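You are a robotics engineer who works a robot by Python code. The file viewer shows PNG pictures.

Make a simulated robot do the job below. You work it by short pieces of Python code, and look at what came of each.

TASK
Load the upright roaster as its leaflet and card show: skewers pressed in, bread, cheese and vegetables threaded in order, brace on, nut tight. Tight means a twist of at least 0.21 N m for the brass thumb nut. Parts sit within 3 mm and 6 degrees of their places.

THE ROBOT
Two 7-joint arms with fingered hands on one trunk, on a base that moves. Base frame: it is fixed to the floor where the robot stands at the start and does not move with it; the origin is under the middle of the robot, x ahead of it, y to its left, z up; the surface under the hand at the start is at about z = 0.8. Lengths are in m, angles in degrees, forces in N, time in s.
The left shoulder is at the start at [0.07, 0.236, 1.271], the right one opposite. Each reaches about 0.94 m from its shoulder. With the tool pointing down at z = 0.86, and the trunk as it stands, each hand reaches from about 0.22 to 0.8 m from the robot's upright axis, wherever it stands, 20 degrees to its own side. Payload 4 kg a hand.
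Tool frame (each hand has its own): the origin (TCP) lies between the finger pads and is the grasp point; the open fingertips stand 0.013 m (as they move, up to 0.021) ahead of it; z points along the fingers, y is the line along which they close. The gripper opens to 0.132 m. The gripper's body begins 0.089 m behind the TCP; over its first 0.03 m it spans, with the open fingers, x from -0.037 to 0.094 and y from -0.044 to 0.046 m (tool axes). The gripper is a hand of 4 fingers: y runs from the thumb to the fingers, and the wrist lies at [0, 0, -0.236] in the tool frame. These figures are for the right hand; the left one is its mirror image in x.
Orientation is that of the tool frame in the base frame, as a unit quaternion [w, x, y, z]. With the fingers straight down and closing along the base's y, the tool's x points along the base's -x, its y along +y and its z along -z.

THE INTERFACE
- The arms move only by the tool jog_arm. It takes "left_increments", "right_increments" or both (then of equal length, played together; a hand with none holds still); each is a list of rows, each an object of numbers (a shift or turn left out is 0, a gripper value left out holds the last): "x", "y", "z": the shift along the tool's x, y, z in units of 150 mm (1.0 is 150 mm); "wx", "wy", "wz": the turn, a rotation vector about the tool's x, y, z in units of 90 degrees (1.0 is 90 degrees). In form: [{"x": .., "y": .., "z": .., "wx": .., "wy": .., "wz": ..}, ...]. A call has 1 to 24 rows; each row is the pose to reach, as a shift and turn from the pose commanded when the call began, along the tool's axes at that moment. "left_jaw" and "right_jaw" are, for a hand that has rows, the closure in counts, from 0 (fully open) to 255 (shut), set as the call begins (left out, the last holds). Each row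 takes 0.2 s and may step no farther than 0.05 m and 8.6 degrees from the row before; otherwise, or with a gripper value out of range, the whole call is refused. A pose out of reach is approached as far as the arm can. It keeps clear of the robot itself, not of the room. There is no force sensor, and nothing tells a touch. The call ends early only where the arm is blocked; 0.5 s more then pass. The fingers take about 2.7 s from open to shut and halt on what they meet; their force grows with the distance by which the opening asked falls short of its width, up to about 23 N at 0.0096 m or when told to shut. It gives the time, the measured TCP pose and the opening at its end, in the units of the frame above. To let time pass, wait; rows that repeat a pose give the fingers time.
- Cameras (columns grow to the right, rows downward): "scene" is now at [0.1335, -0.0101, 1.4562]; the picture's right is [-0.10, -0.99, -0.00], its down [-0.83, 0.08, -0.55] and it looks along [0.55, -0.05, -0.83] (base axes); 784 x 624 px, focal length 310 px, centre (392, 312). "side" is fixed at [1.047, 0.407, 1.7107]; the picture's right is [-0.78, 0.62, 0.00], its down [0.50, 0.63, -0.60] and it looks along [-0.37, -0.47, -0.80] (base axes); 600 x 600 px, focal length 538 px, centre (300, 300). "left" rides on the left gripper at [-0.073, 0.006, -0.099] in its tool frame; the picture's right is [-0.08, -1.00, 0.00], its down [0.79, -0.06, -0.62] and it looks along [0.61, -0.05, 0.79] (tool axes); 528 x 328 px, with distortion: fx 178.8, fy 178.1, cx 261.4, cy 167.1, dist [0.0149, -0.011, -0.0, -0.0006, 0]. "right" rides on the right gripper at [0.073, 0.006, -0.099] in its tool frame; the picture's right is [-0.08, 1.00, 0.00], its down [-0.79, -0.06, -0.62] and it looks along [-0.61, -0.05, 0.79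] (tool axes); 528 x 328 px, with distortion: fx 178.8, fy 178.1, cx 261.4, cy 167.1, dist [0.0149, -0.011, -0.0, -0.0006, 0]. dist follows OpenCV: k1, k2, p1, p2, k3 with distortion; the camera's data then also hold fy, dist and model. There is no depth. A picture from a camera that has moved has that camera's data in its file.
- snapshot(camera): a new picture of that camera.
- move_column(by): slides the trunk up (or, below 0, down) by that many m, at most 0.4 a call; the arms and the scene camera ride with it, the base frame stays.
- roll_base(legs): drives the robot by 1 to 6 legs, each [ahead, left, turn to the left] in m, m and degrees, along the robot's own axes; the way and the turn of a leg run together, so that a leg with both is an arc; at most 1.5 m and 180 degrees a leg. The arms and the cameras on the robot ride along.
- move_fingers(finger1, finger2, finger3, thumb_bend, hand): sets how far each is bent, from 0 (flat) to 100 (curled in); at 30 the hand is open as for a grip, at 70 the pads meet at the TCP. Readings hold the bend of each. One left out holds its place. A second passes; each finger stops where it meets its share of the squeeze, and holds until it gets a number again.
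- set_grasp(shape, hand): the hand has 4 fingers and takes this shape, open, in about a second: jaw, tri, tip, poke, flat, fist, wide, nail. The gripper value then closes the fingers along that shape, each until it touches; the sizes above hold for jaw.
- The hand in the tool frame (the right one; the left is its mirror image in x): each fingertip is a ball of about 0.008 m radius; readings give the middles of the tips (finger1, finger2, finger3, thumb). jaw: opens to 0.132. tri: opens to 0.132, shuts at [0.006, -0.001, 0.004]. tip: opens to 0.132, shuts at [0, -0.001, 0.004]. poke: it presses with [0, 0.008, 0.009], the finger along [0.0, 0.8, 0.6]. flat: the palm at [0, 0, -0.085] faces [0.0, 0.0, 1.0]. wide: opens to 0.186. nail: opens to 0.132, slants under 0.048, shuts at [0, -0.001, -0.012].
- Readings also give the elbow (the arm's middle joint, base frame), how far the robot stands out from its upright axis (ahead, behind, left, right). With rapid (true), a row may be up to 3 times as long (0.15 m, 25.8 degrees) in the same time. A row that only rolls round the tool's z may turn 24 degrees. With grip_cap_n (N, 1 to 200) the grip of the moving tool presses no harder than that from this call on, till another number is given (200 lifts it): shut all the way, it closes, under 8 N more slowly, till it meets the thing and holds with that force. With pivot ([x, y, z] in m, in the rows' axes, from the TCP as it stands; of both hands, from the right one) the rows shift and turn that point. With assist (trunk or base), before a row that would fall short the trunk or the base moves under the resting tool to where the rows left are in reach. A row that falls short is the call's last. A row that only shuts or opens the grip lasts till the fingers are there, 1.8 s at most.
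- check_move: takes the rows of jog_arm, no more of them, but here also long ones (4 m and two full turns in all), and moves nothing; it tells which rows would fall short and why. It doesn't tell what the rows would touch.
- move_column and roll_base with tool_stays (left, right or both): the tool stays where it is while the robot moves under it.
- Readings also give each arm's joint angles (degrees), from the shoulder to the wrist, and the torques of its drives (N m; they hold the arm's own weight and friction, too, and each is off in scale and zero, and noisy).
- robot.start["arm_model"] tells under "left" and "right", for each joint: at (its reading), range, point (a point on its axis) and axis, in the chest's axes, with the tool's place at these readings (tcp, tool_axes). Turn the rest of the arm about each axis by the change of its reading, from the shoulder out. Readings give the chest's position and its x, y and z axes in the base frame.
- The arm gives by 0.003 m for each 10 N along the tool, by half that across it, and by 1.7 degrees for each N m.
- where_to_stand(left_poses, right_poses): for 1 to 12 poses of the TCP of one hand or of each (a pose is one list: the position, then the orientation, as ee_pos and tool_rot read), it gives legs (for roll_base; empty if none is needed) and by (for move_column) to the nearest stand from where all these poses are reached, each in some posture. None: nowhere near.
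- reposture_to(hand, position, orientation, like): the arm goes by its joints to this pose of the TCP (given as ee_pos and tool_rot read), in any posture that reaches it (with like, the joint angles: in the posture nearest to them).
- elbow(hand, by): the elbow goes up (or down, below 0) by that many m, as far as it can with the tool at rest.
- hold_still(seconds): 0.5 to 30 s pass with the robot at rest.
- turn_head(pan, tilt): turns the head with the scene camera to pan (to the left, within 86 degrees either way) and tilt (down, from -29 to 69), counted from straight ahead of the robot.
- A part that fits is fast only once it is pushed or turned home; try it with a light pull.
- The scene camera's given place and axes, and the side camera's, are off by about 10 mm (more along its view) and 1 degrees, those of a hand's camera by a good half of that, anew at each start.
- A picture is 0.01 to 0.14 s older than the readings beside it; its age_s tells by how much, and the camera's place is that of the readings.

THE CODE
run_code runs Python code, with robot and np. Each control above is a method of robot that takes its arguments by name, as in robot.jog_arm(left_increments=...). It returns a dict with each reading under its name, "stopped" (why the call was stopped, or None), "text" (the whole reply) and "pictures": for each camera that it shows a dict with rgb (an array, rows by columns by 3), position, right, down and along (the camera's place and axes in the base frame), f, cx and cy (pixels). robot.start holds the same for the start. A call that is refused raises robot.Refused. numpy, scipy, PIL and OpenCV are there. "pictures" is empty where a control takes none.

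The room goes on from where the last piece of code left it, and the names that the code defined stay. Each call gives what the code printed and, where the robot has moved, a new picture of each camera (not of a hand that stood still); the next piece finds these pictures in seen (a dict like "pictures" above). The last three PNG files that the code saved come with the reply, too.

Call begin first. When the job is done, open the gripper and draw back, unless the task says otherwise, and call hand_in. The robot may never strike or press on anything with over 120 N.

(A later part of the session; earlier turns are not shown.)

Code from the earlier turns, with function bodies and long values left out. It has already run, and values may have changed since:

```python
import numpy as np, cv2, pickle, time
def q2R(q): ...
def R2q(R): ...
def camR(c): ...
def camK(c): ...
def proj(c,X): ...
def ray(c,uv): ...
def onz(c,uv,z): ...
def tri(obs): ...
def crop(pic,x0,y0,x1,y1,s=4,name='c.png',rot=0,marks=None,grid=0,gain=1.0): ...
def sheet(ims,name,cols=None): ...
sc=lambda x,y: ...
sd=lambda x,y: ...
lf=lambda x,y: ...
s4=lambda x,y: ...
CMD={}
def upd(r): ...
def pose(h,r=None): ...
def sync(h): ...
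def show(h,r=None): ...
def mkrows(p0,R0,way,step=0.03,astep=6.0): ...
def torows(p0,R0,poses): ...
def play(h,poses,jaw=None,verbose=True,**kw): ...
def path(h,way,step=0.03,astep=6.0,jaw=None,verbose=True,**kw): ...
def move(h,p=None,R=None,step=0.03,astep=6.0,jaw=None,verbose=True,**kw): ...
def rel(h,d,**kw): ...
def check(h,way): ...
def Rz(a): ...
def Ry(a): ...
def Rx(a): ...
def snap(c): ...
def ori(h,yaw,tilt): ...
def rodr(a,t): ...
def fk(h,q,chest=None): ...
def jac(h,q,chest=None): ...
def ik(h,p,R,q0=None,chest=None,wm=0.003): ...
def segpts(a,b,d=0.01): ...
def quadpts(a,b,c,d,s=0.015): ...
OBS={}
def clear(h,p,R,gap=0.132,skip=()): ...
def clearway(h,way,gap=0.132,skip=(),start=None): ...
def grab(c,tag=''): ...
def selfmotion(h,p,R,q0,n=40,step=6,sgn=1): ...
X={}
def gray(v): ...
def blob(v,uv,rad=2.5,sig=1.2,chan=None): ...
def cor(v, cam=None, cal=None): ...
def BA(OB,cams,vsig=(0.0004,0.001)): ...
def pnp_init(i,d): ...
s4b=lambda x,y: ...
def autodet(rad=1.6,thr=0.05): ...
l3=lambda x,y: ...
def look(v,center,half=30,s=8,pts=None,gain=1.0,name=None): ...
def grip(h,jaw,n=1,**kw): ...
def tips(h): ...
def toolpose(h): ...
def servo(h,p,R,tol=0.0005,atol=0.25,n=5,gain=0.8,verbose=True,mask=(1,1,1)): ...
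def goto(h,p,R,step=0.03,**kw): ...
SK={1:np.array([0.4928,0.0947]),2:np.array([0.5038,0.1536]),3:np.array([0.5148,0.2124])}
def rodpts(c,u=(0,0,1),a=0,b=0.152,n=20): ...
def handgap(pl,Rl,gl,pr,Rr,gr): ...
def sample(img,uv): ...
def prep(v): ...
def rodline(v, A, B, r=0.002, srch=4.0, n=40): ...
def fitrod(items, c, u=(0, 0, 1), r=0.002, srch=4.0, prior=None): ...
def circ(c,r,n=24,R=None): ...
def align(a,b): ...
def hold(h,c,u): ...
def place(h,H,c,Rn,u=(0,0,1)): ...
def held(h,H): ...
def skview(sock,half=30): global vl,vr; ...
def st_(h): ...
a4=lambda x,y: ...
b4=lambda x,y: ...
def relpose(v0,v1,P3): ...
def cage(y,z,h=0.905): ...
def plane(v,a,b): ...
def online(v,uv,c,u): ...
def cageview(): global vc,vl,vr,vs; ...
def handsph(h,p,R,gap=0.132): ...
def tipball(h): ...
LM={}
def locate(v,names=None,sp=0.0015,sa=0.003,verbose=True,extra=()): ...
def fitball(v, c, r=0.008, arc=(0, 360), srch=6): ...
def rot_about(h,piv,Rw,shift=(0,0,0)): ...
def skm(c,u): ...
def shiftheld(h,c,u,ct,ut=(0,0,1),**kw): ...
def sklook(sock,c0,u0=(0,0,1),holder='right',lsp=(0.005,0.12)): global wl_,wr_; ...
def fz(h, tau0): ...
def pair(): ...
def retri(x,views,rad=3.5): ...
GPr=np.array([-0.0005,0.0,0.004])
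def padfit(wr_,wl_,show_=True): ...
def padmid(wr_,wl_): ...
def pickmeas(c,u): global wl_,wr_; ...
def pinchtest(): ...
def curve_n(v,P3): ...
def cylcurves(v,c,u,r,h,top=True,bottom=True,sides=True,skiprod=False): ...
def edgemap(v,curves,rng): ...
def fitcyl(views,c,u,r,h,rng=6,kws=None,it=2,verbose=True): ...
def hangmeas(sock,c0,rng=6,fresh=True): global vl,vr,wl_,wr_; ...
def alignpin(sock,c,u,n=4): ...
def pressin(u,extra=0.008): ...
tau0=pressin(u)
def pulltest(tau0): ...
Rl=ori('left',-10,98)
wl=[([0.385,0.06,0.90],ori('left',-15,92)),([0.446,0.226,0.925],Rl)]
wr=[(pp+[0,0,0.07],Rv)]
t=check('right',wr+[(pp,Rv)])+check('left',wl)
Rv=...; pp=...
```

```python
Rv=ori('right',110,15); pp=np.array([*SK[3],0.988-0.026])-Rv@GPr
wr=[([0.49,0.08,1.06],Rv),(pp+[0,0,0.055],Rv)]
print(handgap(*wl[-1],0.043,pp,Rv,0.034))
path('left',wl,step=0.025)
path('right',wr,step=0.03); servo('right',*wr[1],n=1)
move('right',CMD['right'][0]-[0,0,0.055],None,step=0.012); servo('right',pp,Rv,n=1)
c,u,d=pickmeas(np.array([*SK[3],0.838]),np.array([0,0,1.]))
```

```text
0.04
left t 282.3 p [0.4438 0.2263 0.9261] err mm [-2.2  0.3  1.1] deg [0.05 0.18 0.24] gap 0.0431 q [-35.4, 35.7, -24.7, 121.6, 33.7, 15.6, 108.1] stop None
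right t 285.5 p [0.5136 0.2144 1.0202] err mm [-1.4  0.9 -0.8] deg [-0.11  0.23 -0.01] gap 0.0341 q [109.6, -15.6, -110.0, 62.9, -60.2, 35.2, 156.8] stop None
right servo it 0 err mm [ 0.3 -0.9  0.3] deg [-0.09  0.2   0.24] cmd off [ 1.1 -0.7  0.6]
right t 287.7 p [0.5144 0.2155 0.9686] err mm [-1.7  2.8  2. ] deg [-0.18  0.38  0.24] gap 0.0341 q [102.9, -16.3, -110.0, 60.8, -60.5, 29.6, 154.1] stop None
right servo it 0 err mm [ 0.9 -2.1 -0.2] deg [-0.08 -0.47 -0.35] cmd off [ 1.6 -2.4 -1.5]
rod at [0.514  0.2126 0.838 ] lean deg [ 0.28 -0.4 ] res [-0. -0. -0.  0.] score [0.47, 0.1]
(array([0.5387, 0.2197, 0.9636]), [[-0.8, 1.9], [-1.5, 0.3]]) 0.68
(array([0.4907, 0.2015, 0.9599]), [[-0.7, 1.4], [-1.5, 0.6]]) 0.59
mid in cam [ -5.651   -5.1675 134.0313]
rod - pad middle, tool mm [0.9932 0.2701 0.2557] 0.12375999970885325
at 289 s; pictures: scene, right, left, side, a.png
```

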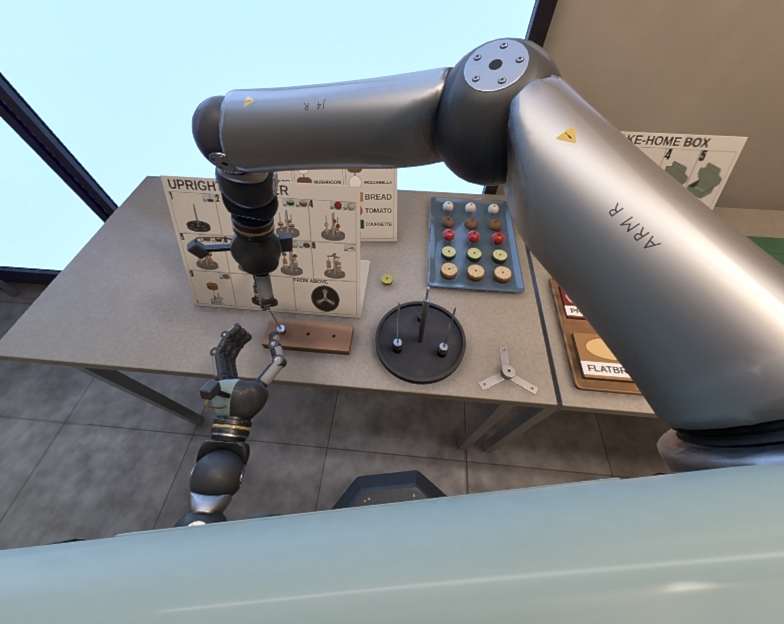

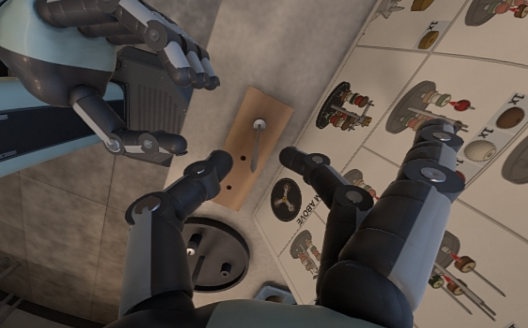

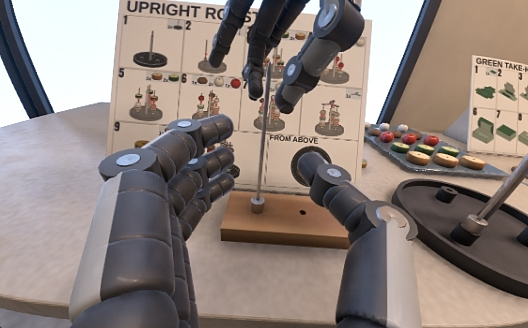

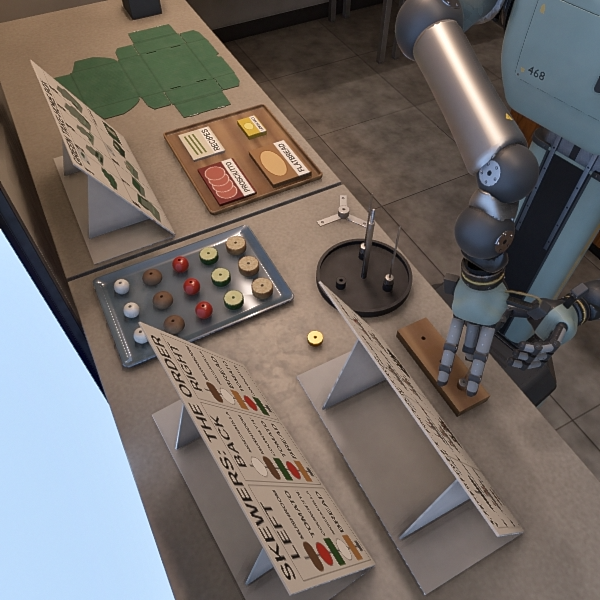

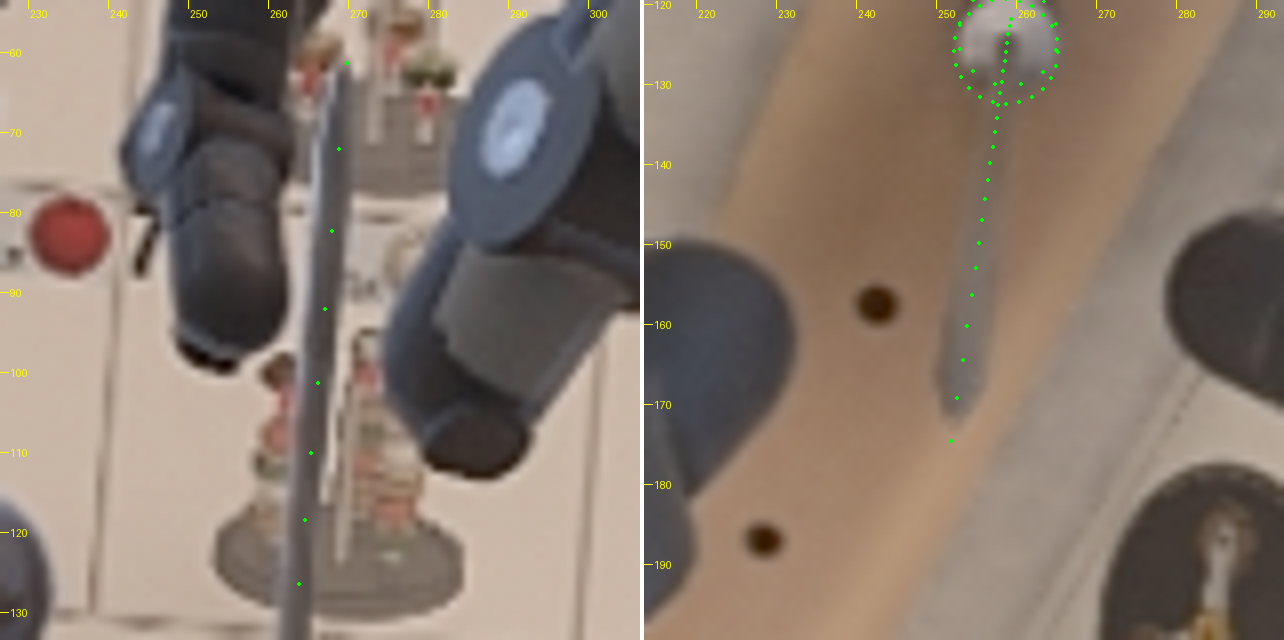

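```python
rel('right',Rz(110)@np.array([0.0012,0,0]))
c,u,d=pickmeas(c,u)
```

```text
right t 289.7 p [0.5152 0.2128 0.966 ] err mm [-1.   0.5  1.5] deg [-0.31 -0.21 -0.27] gap 0.0341 q [102.6, -15.7, -109.7, 61.8, -60.5, 28.2, 154.7] stop None
rod at [0.5145 0.2125 0.838 ] lean deg [-0.02 -0.34] res [-0.  0.  0. -0.] score [0.47, 0.09]
(array([0.5389, 0.2203, 0.9633]), [[-0.5, 1.3], [-1.0, 0.2]]) 0.67
(array([0.491 , 0.202 , 0.9597]), [[-0.5, 1.1], [-1.1, 0.4]]) 0.58
mid in cam [ -5.4357  -5.5519 133.9721]
rod - pad middle, tool mm [ 0.7321 -0.2993  0.1856] 0.12353816174779209
at 290 s; pictures: scene, side, a.png
```

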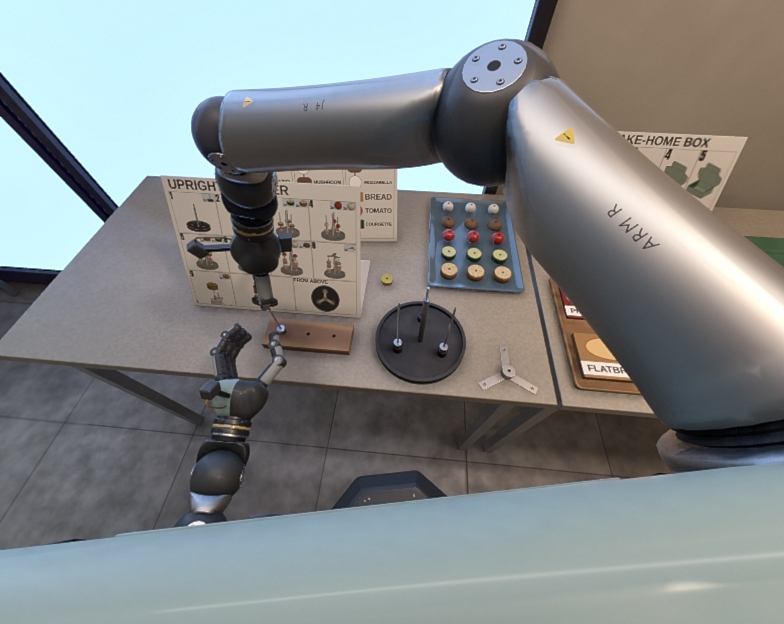

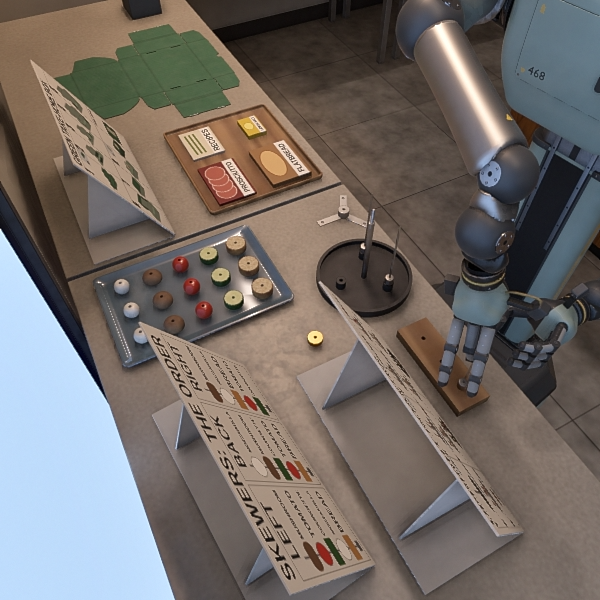

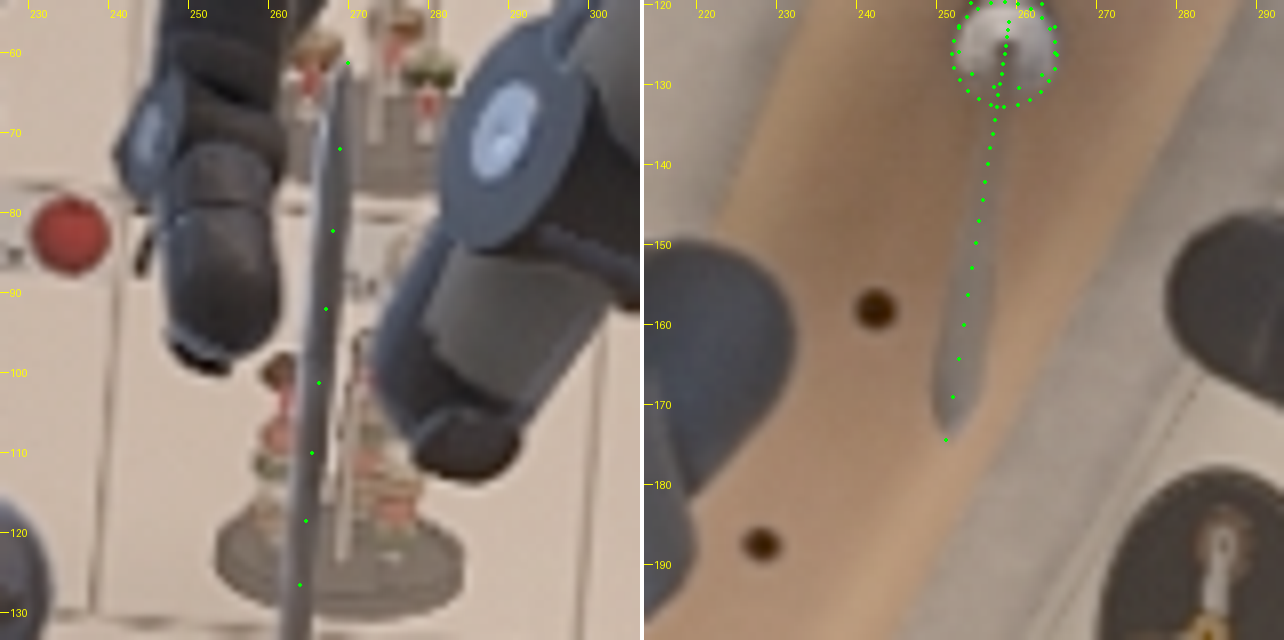

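```python
pinchtest()
```

```text
right gap 0.0002 bend [17.0, 70.0, 25.0, 70.0] tips [[23.2, 88.2, -0.2], [0.9, 6.8, 4.7], [-23.4, 78.3, 4.2], [0.3, -9.2, 3.1]]
right t 295.0 p [0.5156 0.212  0.9741] err mm [-0.6 -0.3  1.6] deg [ 0.07  0.1  -0.21] gap 0.0002 q [103.2, -15.1, -108.8, 62.6, -60.9, 28.2, 154.8] stop None
right gap 0.0002 bend [21.0, 70.0, 27.0, 70.0] tips [[23.4, 83.6, 1.6], [0.9, 6.8, 4.7], [-23.4, 77.7, 3.7], [0.3, -9.2, 3.1]]
at 299 s; pictures: scene, right, side, a.png
```

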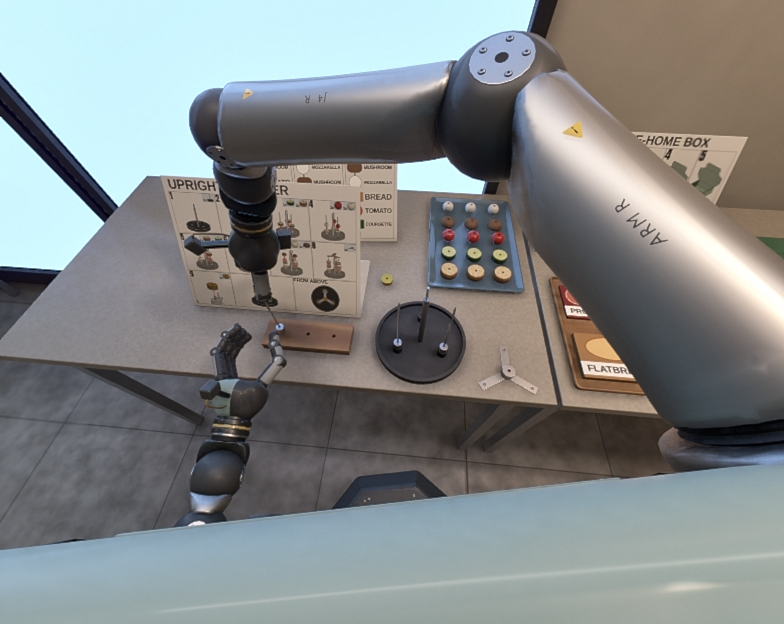

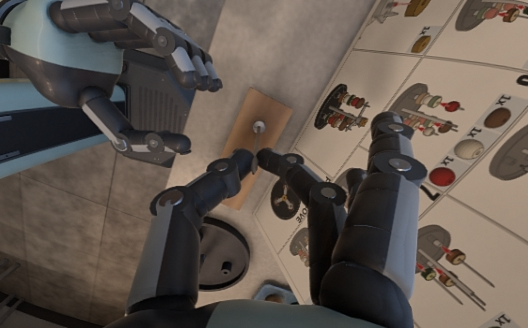

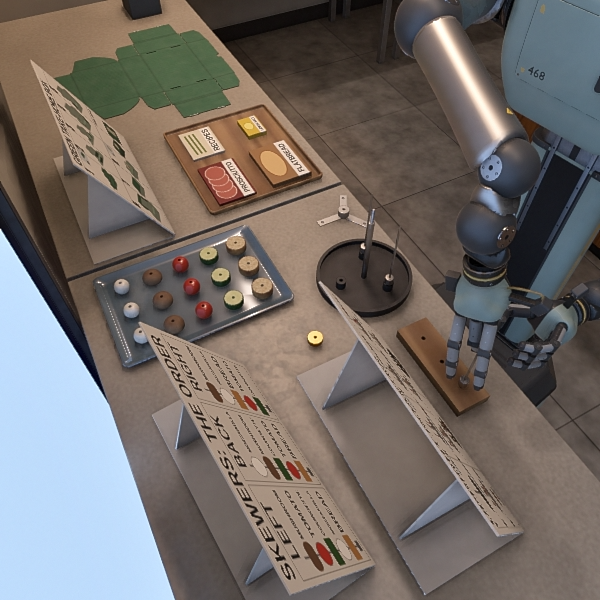

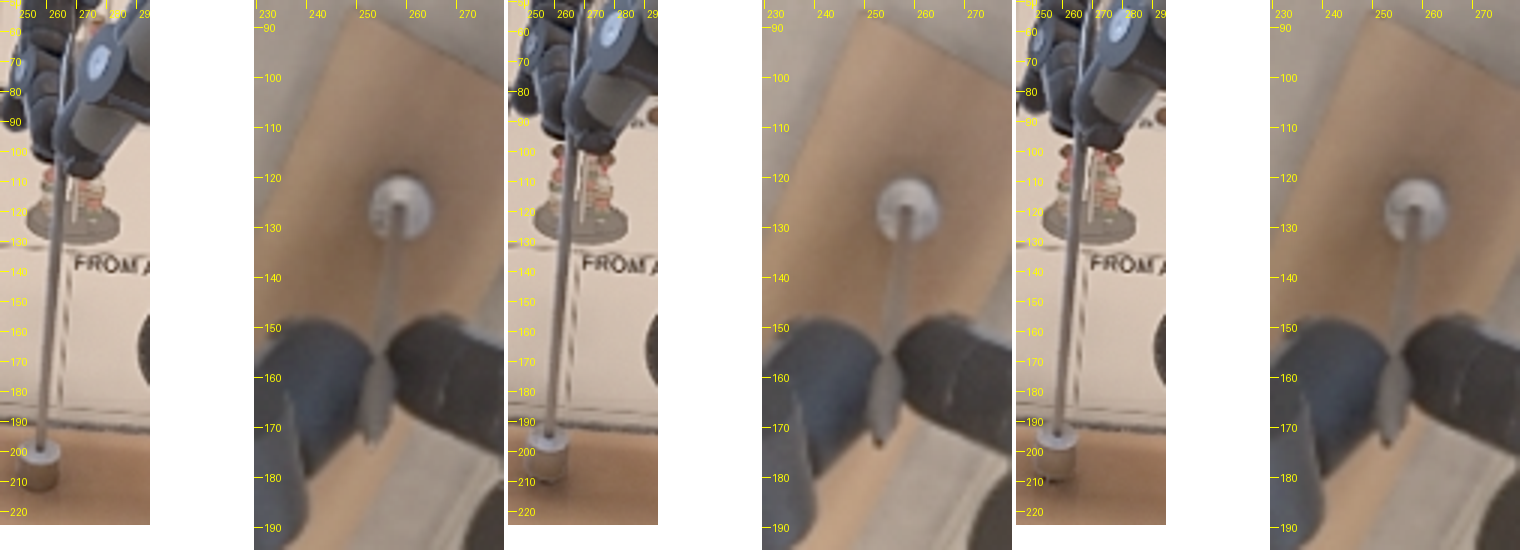

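```python
Rl=ori('left',-27,90); pl=np.array([0.392,-0.046,0.868])
wl=[([0.385,0.08,0.90],ori('left',-20,92)),(pl,Rl)]
off=CMD['right'][0]-(c+[0,0,0.008]); tgt=X['sockB']+[0,0,0.033+0.018]
Rv=ori('right',135,15)
wr=[(np.array([0.52,0.05,0.888])+off,ori('right',120,15)),(np.array([0.533,-0.06,0.888])+off,Rv),(tgt+off,Rv)]
del OBS['sk3']
print(clearway('left',wl,0.043),clearway('right',[(CMD['right'][0]+[0,0,.042],None)]+wr+[(tgt+off-[0,0,.045],Rv)],0))
t=check('left',wl)+check('right',[(CMD['right'][0]+[0,0,.042],None)]+wr+[(tgt+off-[0,0,.045],Rv)]); assert t.count('every row')==2,t
path('left',wl,step=0.03)
rel('right',[0,0,0.042],step=0.008)
path('right',wr,step=0.015,astep=3); upd(robot.hold_still(seconds=0.5)); tips('right')
vl,vr,vs=[cor(grab(k)) for k in ('left','right','side')]
wl_,wr_,ws_=[locate(v) for v in (vl,vr,vs)]
M=np.vstack([skm(tgt,np.array([0,0,1.])),circ(X['sockB'],.01)])
sheet([look(wl_,tgt-[0,0,.02],30,10,M,gain=1.4),look(wr_,tgt,30,10,M,gain=1.5),look(ws_,tgt-[0,0,.02],30,10,M,gain=1.5)],'a.png')
```

```text
{'rim': 0.015, 'table': 0.033, 'skL': 0.036, 'skR': 0.073} {'leaf': 0.033, 'post': 0.033, 'skL': 0.058, 'skR': 0.06}
left t 301.8 p [ 0.3913 -0.0449  0.87  ] err mm [-0.7  1.1  2. ] deg [-0.12  0.2   0.34] gap 0.0431 q [-25.8, 16.9, -48.7, 112.6, 23.7, 9.7, 84.6] stop None
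right t 303.3 p [0.5151 0.2141 1.0152] err mm [-1.1  1.8  0.7] deg [ 0.07  0.1  -0.21] gap 0.0003 q [106.9, -15.1, -106.3, 62.1, -64.0, 31.0, 154.4] stop None
right t 308.9 p [ 0.5228 -0.1124  1.0057] err mm [-4.4  1.6 -0.6] deg [ 0.01  0.04 -0.06] gap 0.0001 q [116.2, 26.1, -121.2, 94.5, -62.5, 35.6, 114.3] stop None
right gap 0.0001 bend [14.0, 70.0, 15.0, 70.0] tips [[23.2, 90.8, -3.2], [-0.6, 8.6, 5.2], [-23.4, 90.0, -2.9], [0.8, -10.8, 3.9]]
locate left {'hL': 0.4, 'hB': 0.4, 'sockB': 0.1} shift [-1.5 -0.3  1.5] [-0.23  0.21  0.22]
locate right {'b1': 0.0, 'b2': 0.2, 'b3': 0.2, 'c1': 0.1, 'c2': 0.2, 'c3': 0.1, 't2': 0.1, 't3': 0.2, 'm2': 0.2, 'm3': 0.3, 'z3': 0.3, 'nut': 0.2, 'brace': 0.1, 'hL': 0.3, 'hB': 0.4, 'hR': 0.3} shift [ 1.1 -0.8 -0.1] [-0.05 -0.07 -0.02]
locate side {'b1': 0.1, 'b2': 0.1, 'b3': 0.1, 'c1': 0.1, 'c2': 0.1, 'c3': 0.1, 't1': 0.2, 't2': 0.1, 't3': 0.1, 'm1': 0.0, 'm2': 0.1, 'm3': 0.1, 'z1': 0.1, 'z2': 0.0, 'z3': 0.1, 'nut': 0.1, 'hL': 0.2, 'hB': 0.3, 'sockB': 0.1} shift [0.3 0.3 0. ] [0.   0.06 0.05]
at 309 s; pictures: scene, right, left, side, a.png
```

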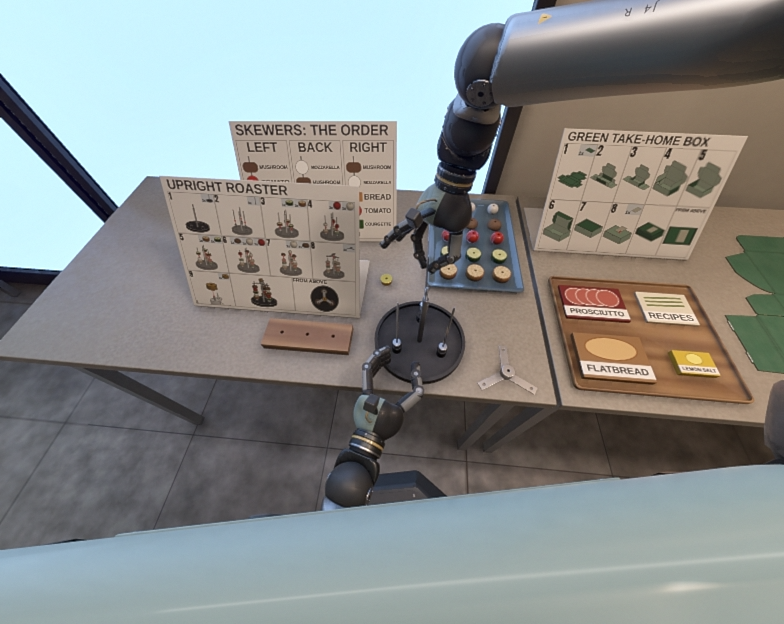

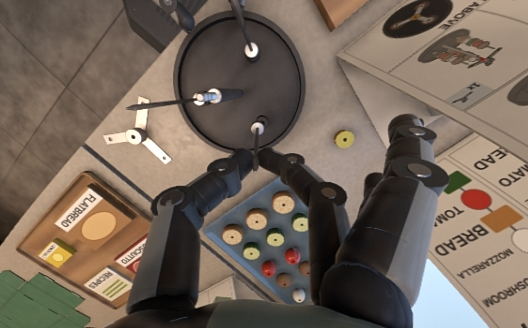

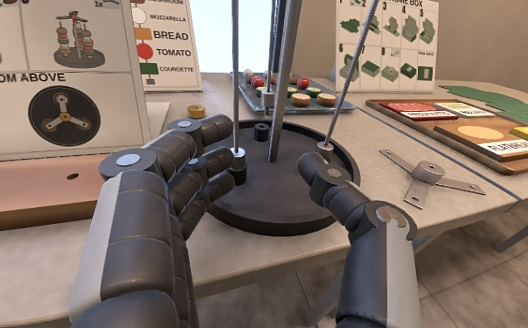

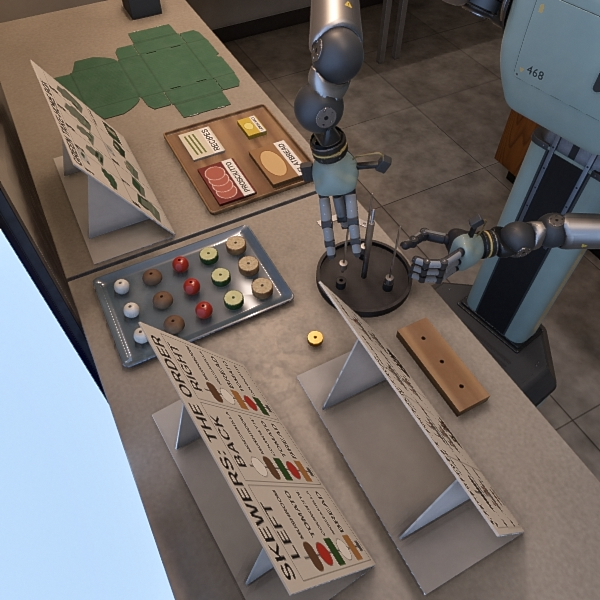

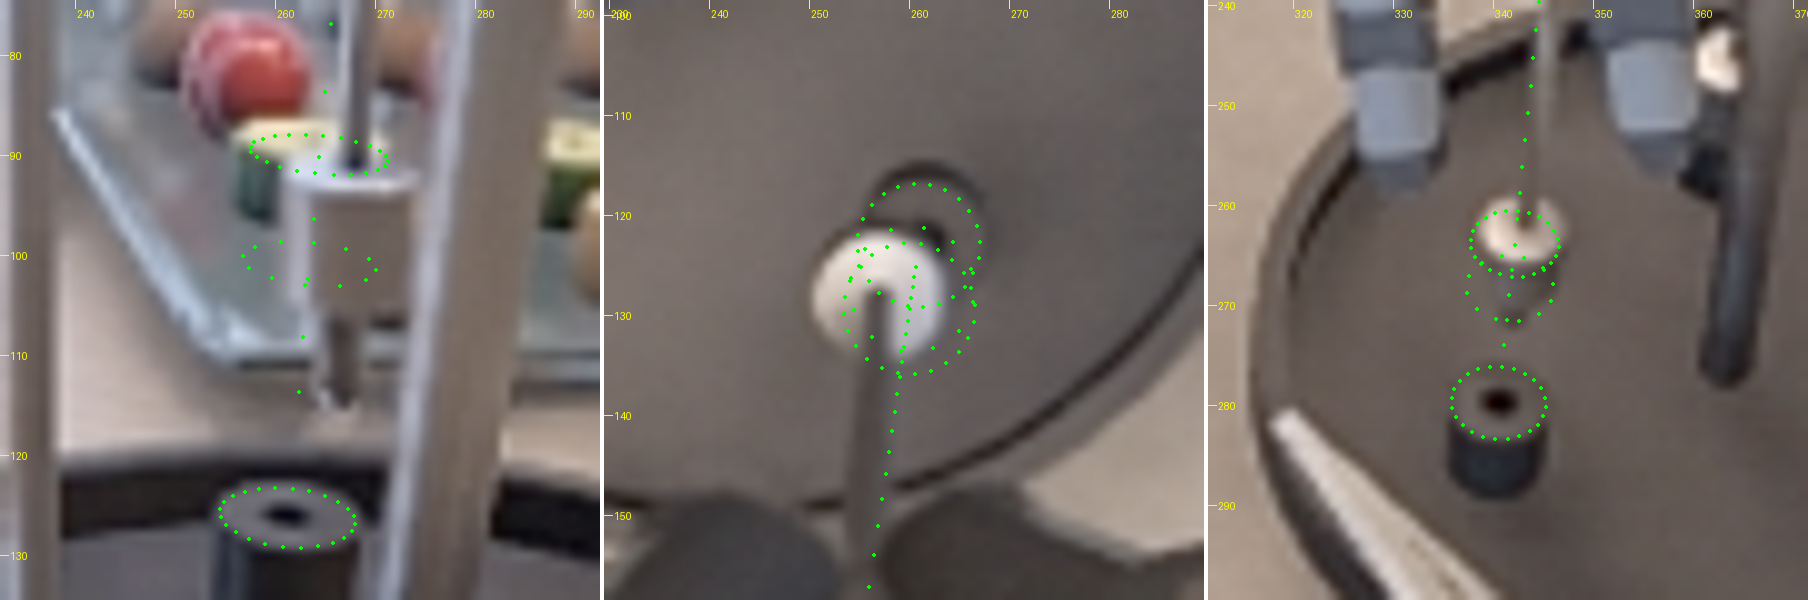

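```python
LM.pop('sockL',None)
c0=tri([(wl_,(267.8,91.7)),(wr_,(257,128.3))])[0]
c,u=hangmeas(X['sockB'],c0,3,fresh=False)
shiftheld('right',c,u,X['sockB']+[0,0,0.033+0.005],step=0.004,astep=1.5); upd(robot.hold_still(seconds=0.5))
c,u=hangmeas(X['sockB'],X['sockB']+[0,0,0.038],4)
c,u=alignpin(X['sockB'],c,u)
```

```text
locate left {'hL': 0.4, 'hB': 0.4, 'sockB': 0.1} shift [-1.5 -0.3  1.5] [-0.23  0.21  0.22]
locate right {'b1': 0.0, 'b2': 0.2, 'b3': 0.2, 'c1': 0.1, 'c2': 0.2, 'c3': 0.1, 't2': 0.1, 't3': 0.2, 'm2': 0.2, 'm3': 0.3, 'z3': 0.3, 'nut': 0.2, 'brace': 0.1, 'hL': 0.3, 'hB': 0.4, 'hR': 0.3} shift [ 1.1 -0.8 -0.1] [-0.05 -0.07 -0.02]
cyl [ 0.521  -0.1156  0.8784] res [[-0.2, 0.0], [-0.2, 0.1]] score [0.62, 0.77]
len 0.1229
lean [0.86 1.42] pin - socket mm [-5.  -2.7 16.6]
right t 310.4 p [ 0.5268 -0.1142  0.9962] err mm [-3.   1.2  1.4] deg [ 0.04  0.2  -0.19] gap 0.0001 q [114.9, 27.5, -121.2, 95.1, -61.0, 33.8, 113.8] stop None
locate left {'hL': 0.4, 'hB': 0.3, 'sockB': 0.1} shift [-1.6 -0.1  1.6] [-0.21  0.2   0.2 ]
locate right {'b1': 0.0, 'b2': 0.2, 'b3': 0.1, 'c1': 0.0, 'c2': 0.1, 'c3': 0.2, 't2': 0.1, 't3': 0.1, 'm1': 0.5, 'm2': 0.1, 'm3': 0.1, 'nut': 0.2, 'brace': 0.1, 'hB': 0.5} shift [-0.7 -1.7 -1. ] [-0.02 -0.06 -0.09]
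cyl [ 0.5218 -0.1129  0.8687] res [[-0.7, -0.0], [-0.6, 0.3]] score [0.66, 0.77]
len 0.123
lean [ 1.48 -0.92] pin - socket mm [-4.5  1.5  6.9]
locate left {'hL': 0.4, 'hB': 0.3, 'sockB': 0.1} shift [-1.4 -0.5  1.4] [-0.2   0.17  0.17]
locate right {'b1': 0.1, 'b2': 0.3, 'b3': 0.1, 'c1': 0.1, 'c2': 0.1, 'c3': 0.2, 't2': 0.3, 't3': 0.2, 'm1': 0.4, 'm2': 0.1, 'm3': 0.3, 'z3': 0.6, 'nut': 0.3, 'brace': 0.7, 'hB': 0.2, 'hR': 0.7, 'sockB': 0.8} shift [ 0.5 -1.6 -0.2] [-0.08  0.04 -0.04]
cyl [ 0.5292 -0.1188  0.8656] res [[-0.7, 0.0], [-0.6, 0.3]] score [0.63, 0.76]
len 0.1235
lean [0.7 0.7] pin - socket mm [ 3.3 -5.4  3.8]
locate left {'hL': 0.3, 'hB': 0.2, 'sockB': 0.1} shift [-0.9 -0.3  1.2] [-0.23  0.2   0.21]
locate right {'b1': 0.1, 'b2': 0.2, 'b3': 0.1, 'c1': 0.0, 'c2': 0.2, 'c3': 0.2, 't2': 0.1, 't3': 0.1, 'm2': 0.2, 'm3': 0.0, 'nut': 0.1, 'brace': 0.2, 'hB': 0.1, 'hR': 0.6} shift [-1.  -2.4 -1.2] [-0.02 -0.08 -0.05]
cyl [ 0.5245 -0.1113  0.8659] res [[-0.4, 0.0], [-0.3, 0.1]] score [0.66, 0.77]
len 0.1234
lean [ 1.54 -0.27] pin - socket mm [-1.9  2.6  4.2]
locate left {'hL': 0.4, 'hB': 0.4, 'sockB': 0.1} shift [-1.5 -0.1  1.5] [-0.23  0.19  0.22]
locate right {'b1': 0.1, 'b2': 0.1, 'b3': 0.1, 'c1': 0.1, 'c2': 0.1, 'c3': 0.1, 't2': 0.2, 't3': 0.1, 'm2': 0.2, 'm3': 0.2, 'nut': 0.1, 'brace': 0.5, 'hB': 0.1, 'hR': 0.8} shift [-0.  -1.1 -1. ] [ 0.02 -0.08  0.01]
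cyl [ 0.5271 -0.115   0.865 ] res [[-0.5, 0.0], [-0.4, 0.2]] score [0.68, 0.77]
len 0.123
lean [0.91 0.51] pin - socket mm [ 1.1 -1.5  3.2]
locate left {'hL': 0.3, 'hB': 0.2, 'sockB': 0.1} shift [-0.9 -0.4  1.2] [-0.23  0.2   0.2 ]
locate right {'b1': 0.1, 'b2': 0.2, 'b3': 0.0, 'c1': 0.1, 'c2': 0.0, 'c3': 0.1, 't2': 0.2, 't3': 0.2, 'm2': 0.2, 'm3': 0.2, 'nut': 0.3, 'brace': 0.4, 'hB': 0.4, 'hR': 0.4} shift [-0.8 -0.7 -0.9] [ 0.02 -0.02 -0.05]
cyl [ 0.5257 -0.113   0.8647] res [[-0.5, 0.0], [-0.5, 0.2]] score [0.68, 0.77]
len 0.1233
lean [ 1.22 -0.03] pin - socket mm [-0.5  0.8  3. ]
at 316 s; pictures: scene, right, side, a.png
```

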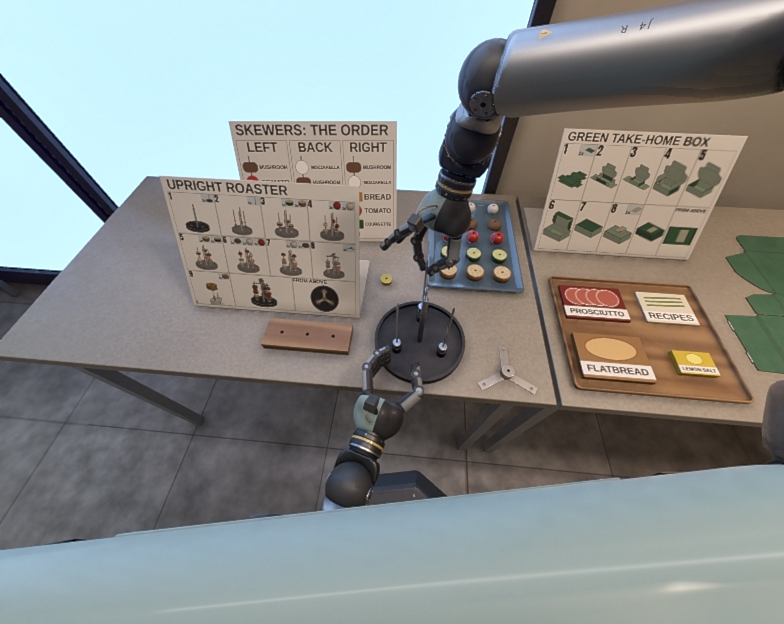

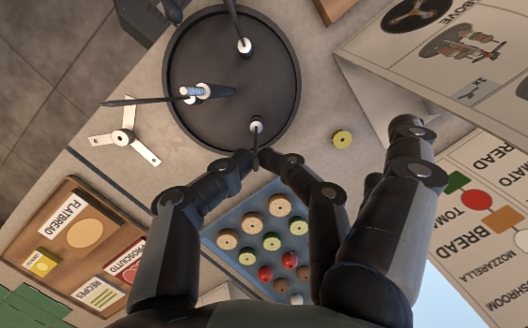

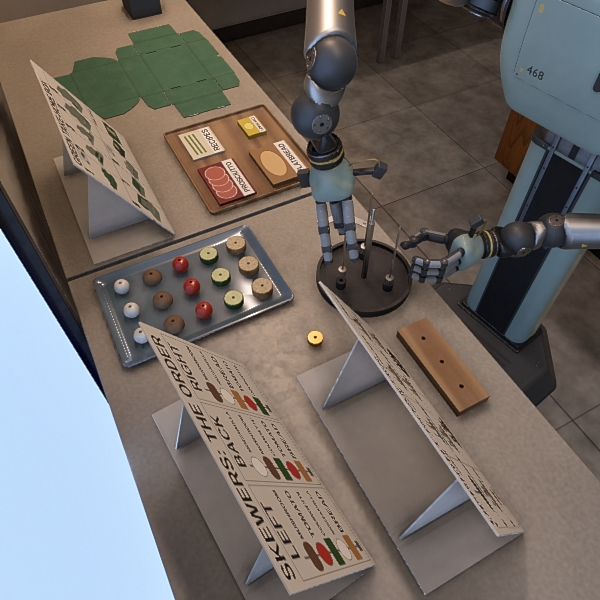

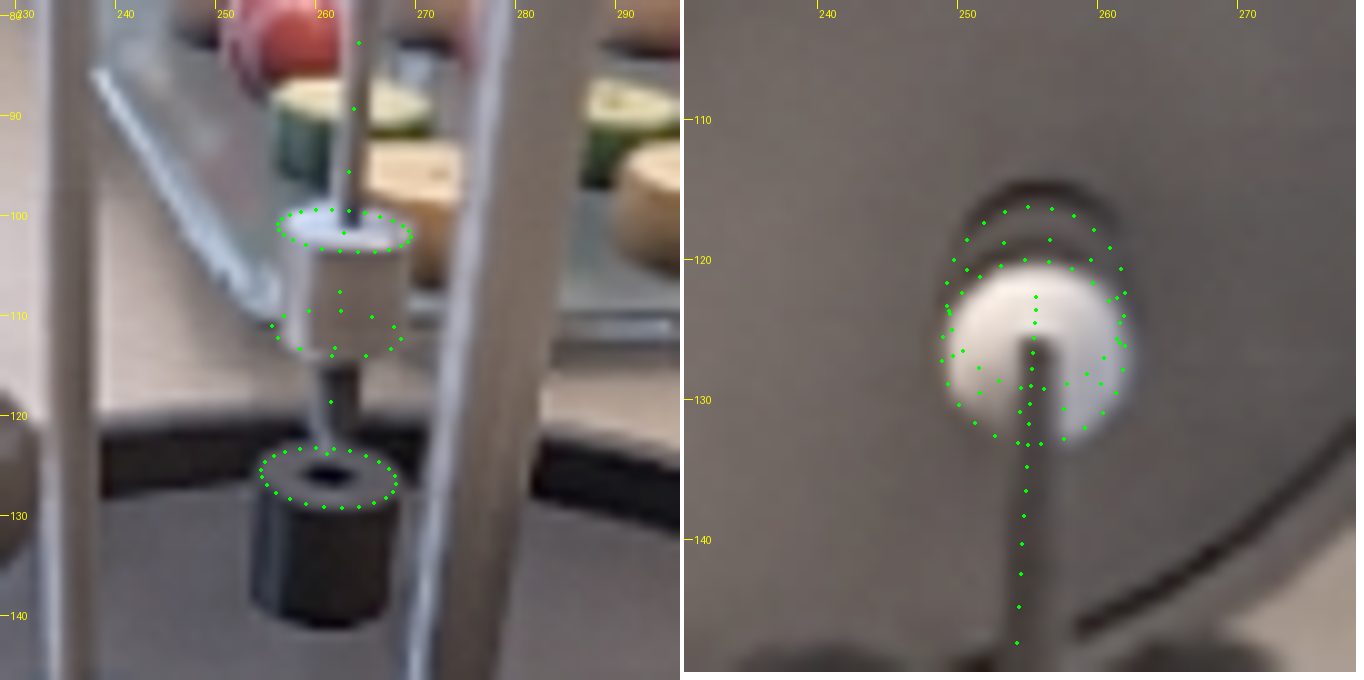

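```python
import io,contextlib
def quiet(f,*a,keep=('pin -','STOP'),**k):
    b=io.StringIO()
    with contextlib.redirect_stdout(b): r=f(*a,**k)
    for l in b.getvalue().split('\n'):
        if any(x in l for x in keep): print(l)
    return r
for t in [1.0,0.6]:
    upd(robot.hold_still(seconds=t)); c,u=quiet(hangmeas,X['sockB'],c,4)
```

```text
lean [ 1.88 -0.34] pin - socket mm [-2.4  1.6  3.2]
lean [ 1.62 -0.26] pin - socket mm [-1.5  1.4  3.2]
at 318 s; pictures: scene, side, a.png
```

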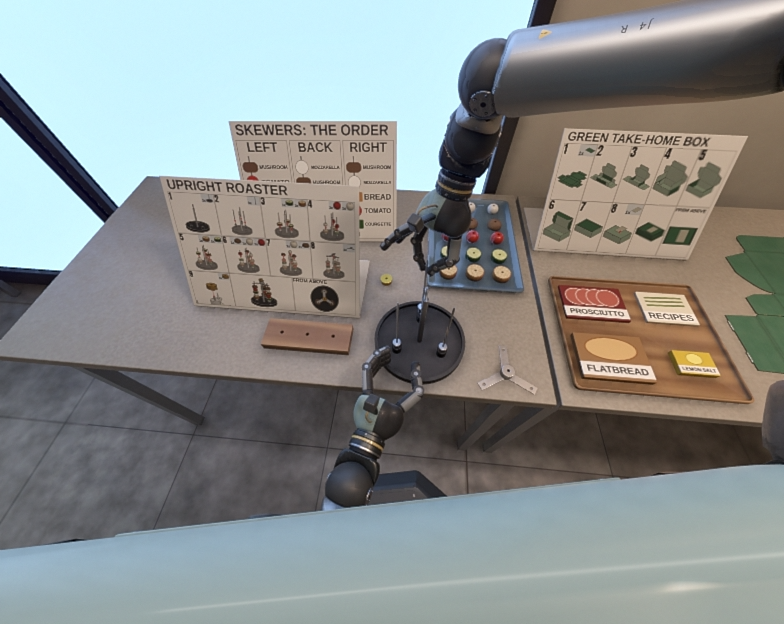

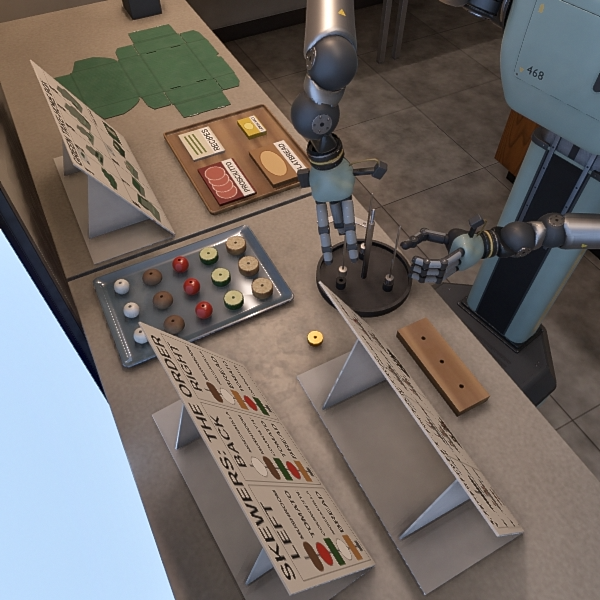

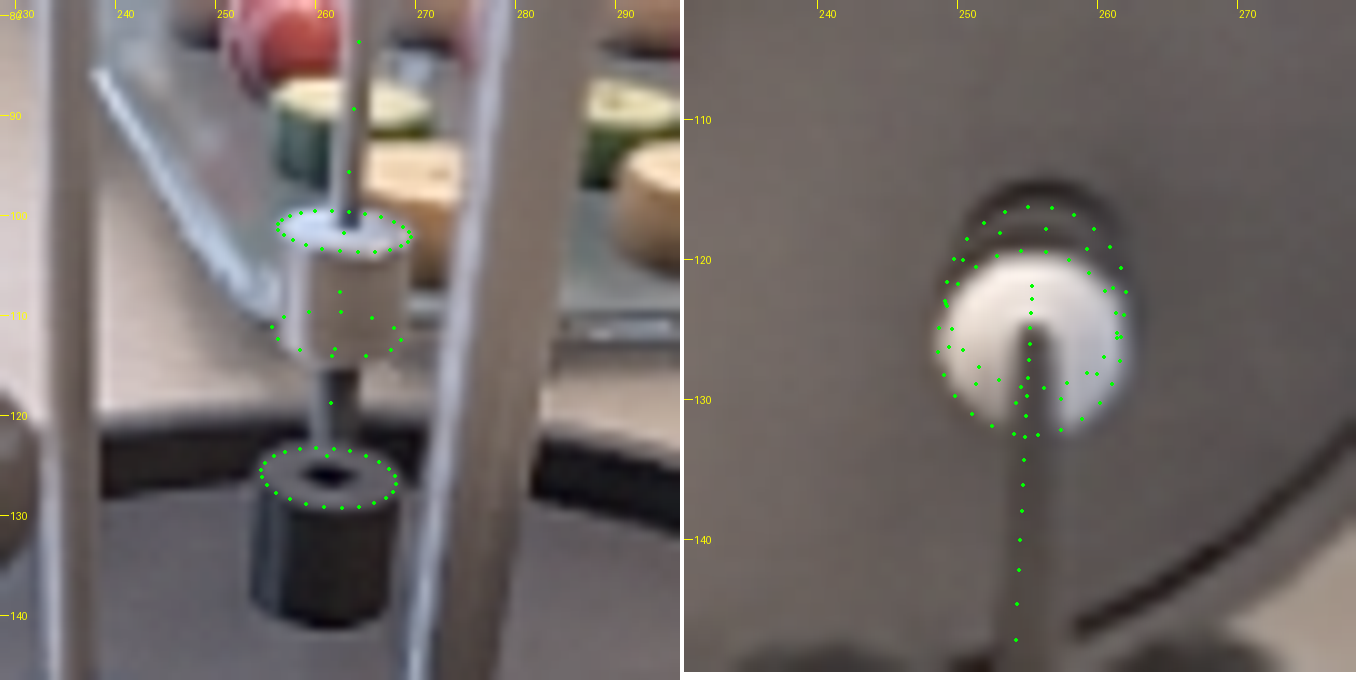

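```python
rel('right',[0.0013,-0.0011,-0.0005],step=0.0004,verbose=False)
for t in [1.5,0.6,0.5]:
    upd(robot.hold_still(seconds=t)); c,u=quiet(hangmeas,X['sockB'],c,4)
```

```text
lean [1.56 0.64] pin - socket mm [ 1.3 -2.8  3. ]
lean [1.19 0.13] pin - socket mm [ 2.3 -1.5  2.9]
lean [1.1  0.59] pin - socket mm [ 2.5 -2.5  2.7]
at 321 s; pictures: scene, side, a.png
```

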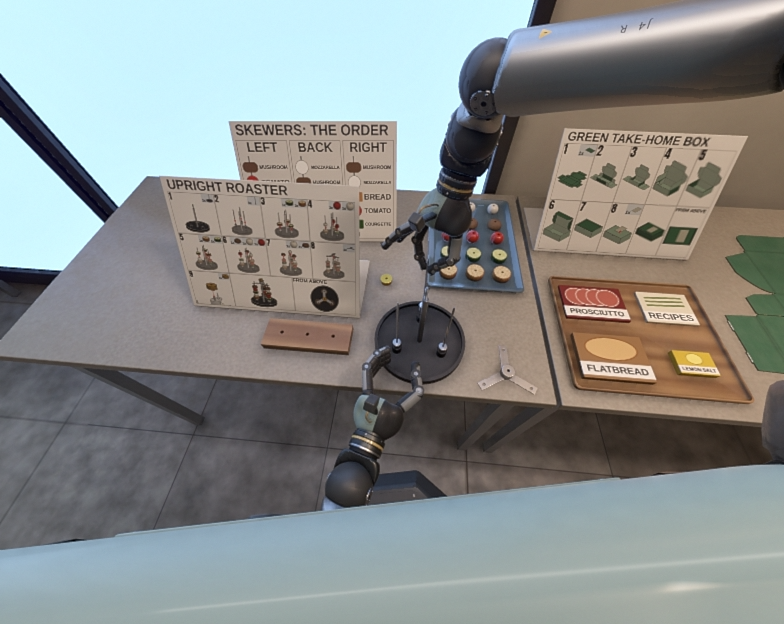

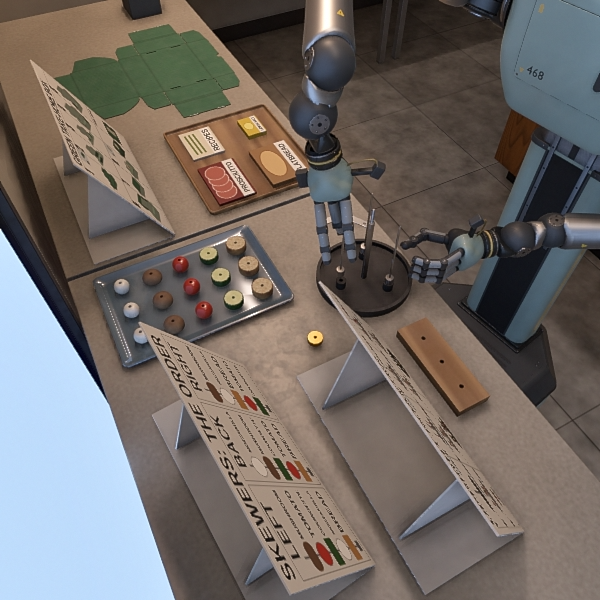

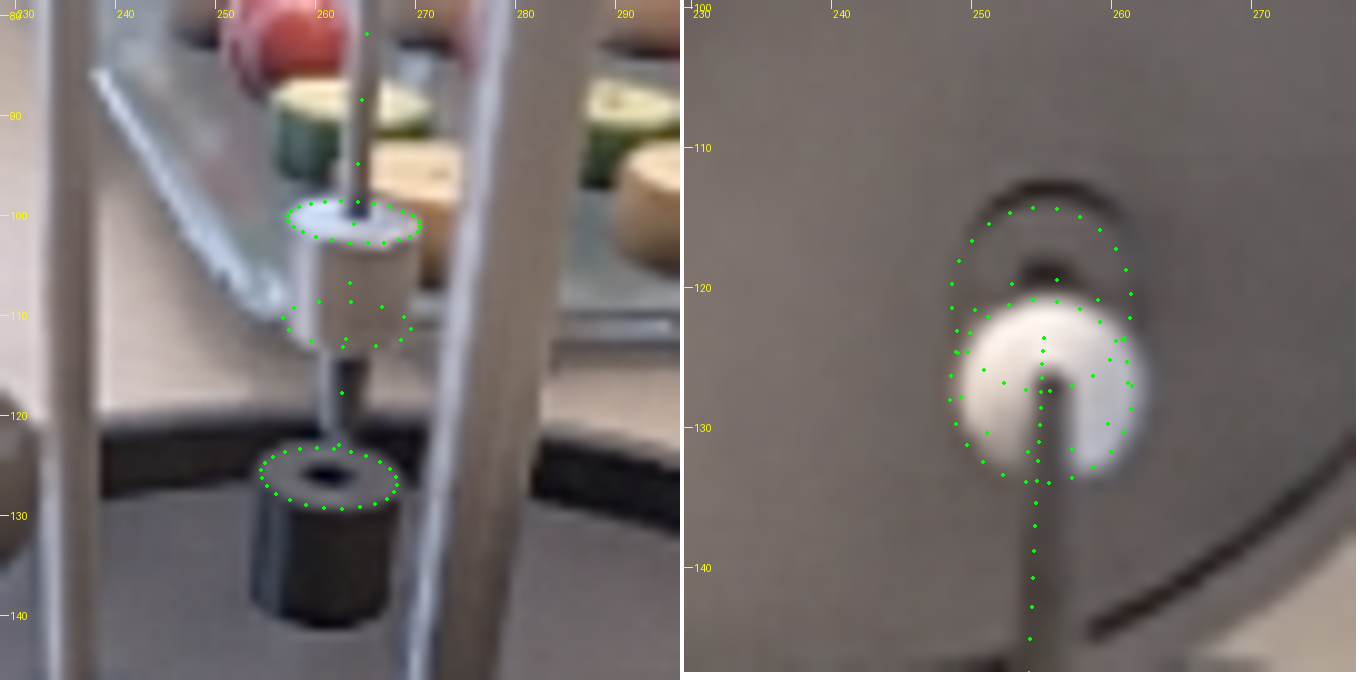

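```python
rel('right',[-0.0005,0.0006,0],step=0.0004,verbose=False)
for t in [1.0,0.6]:
    upd(robot.hold_still(seconds=t)); c,u=quiet(hangmeas,X['sockB'],c,4)
```

```text
lean [1.46 0.66] pin - socket mm [ 0.9 -1.7  3.2]
lean [1.08 0.19] pin - socket mm [ 2.  -0.5  3.3]
at 324 s; pictures: scene, side, a.png
```

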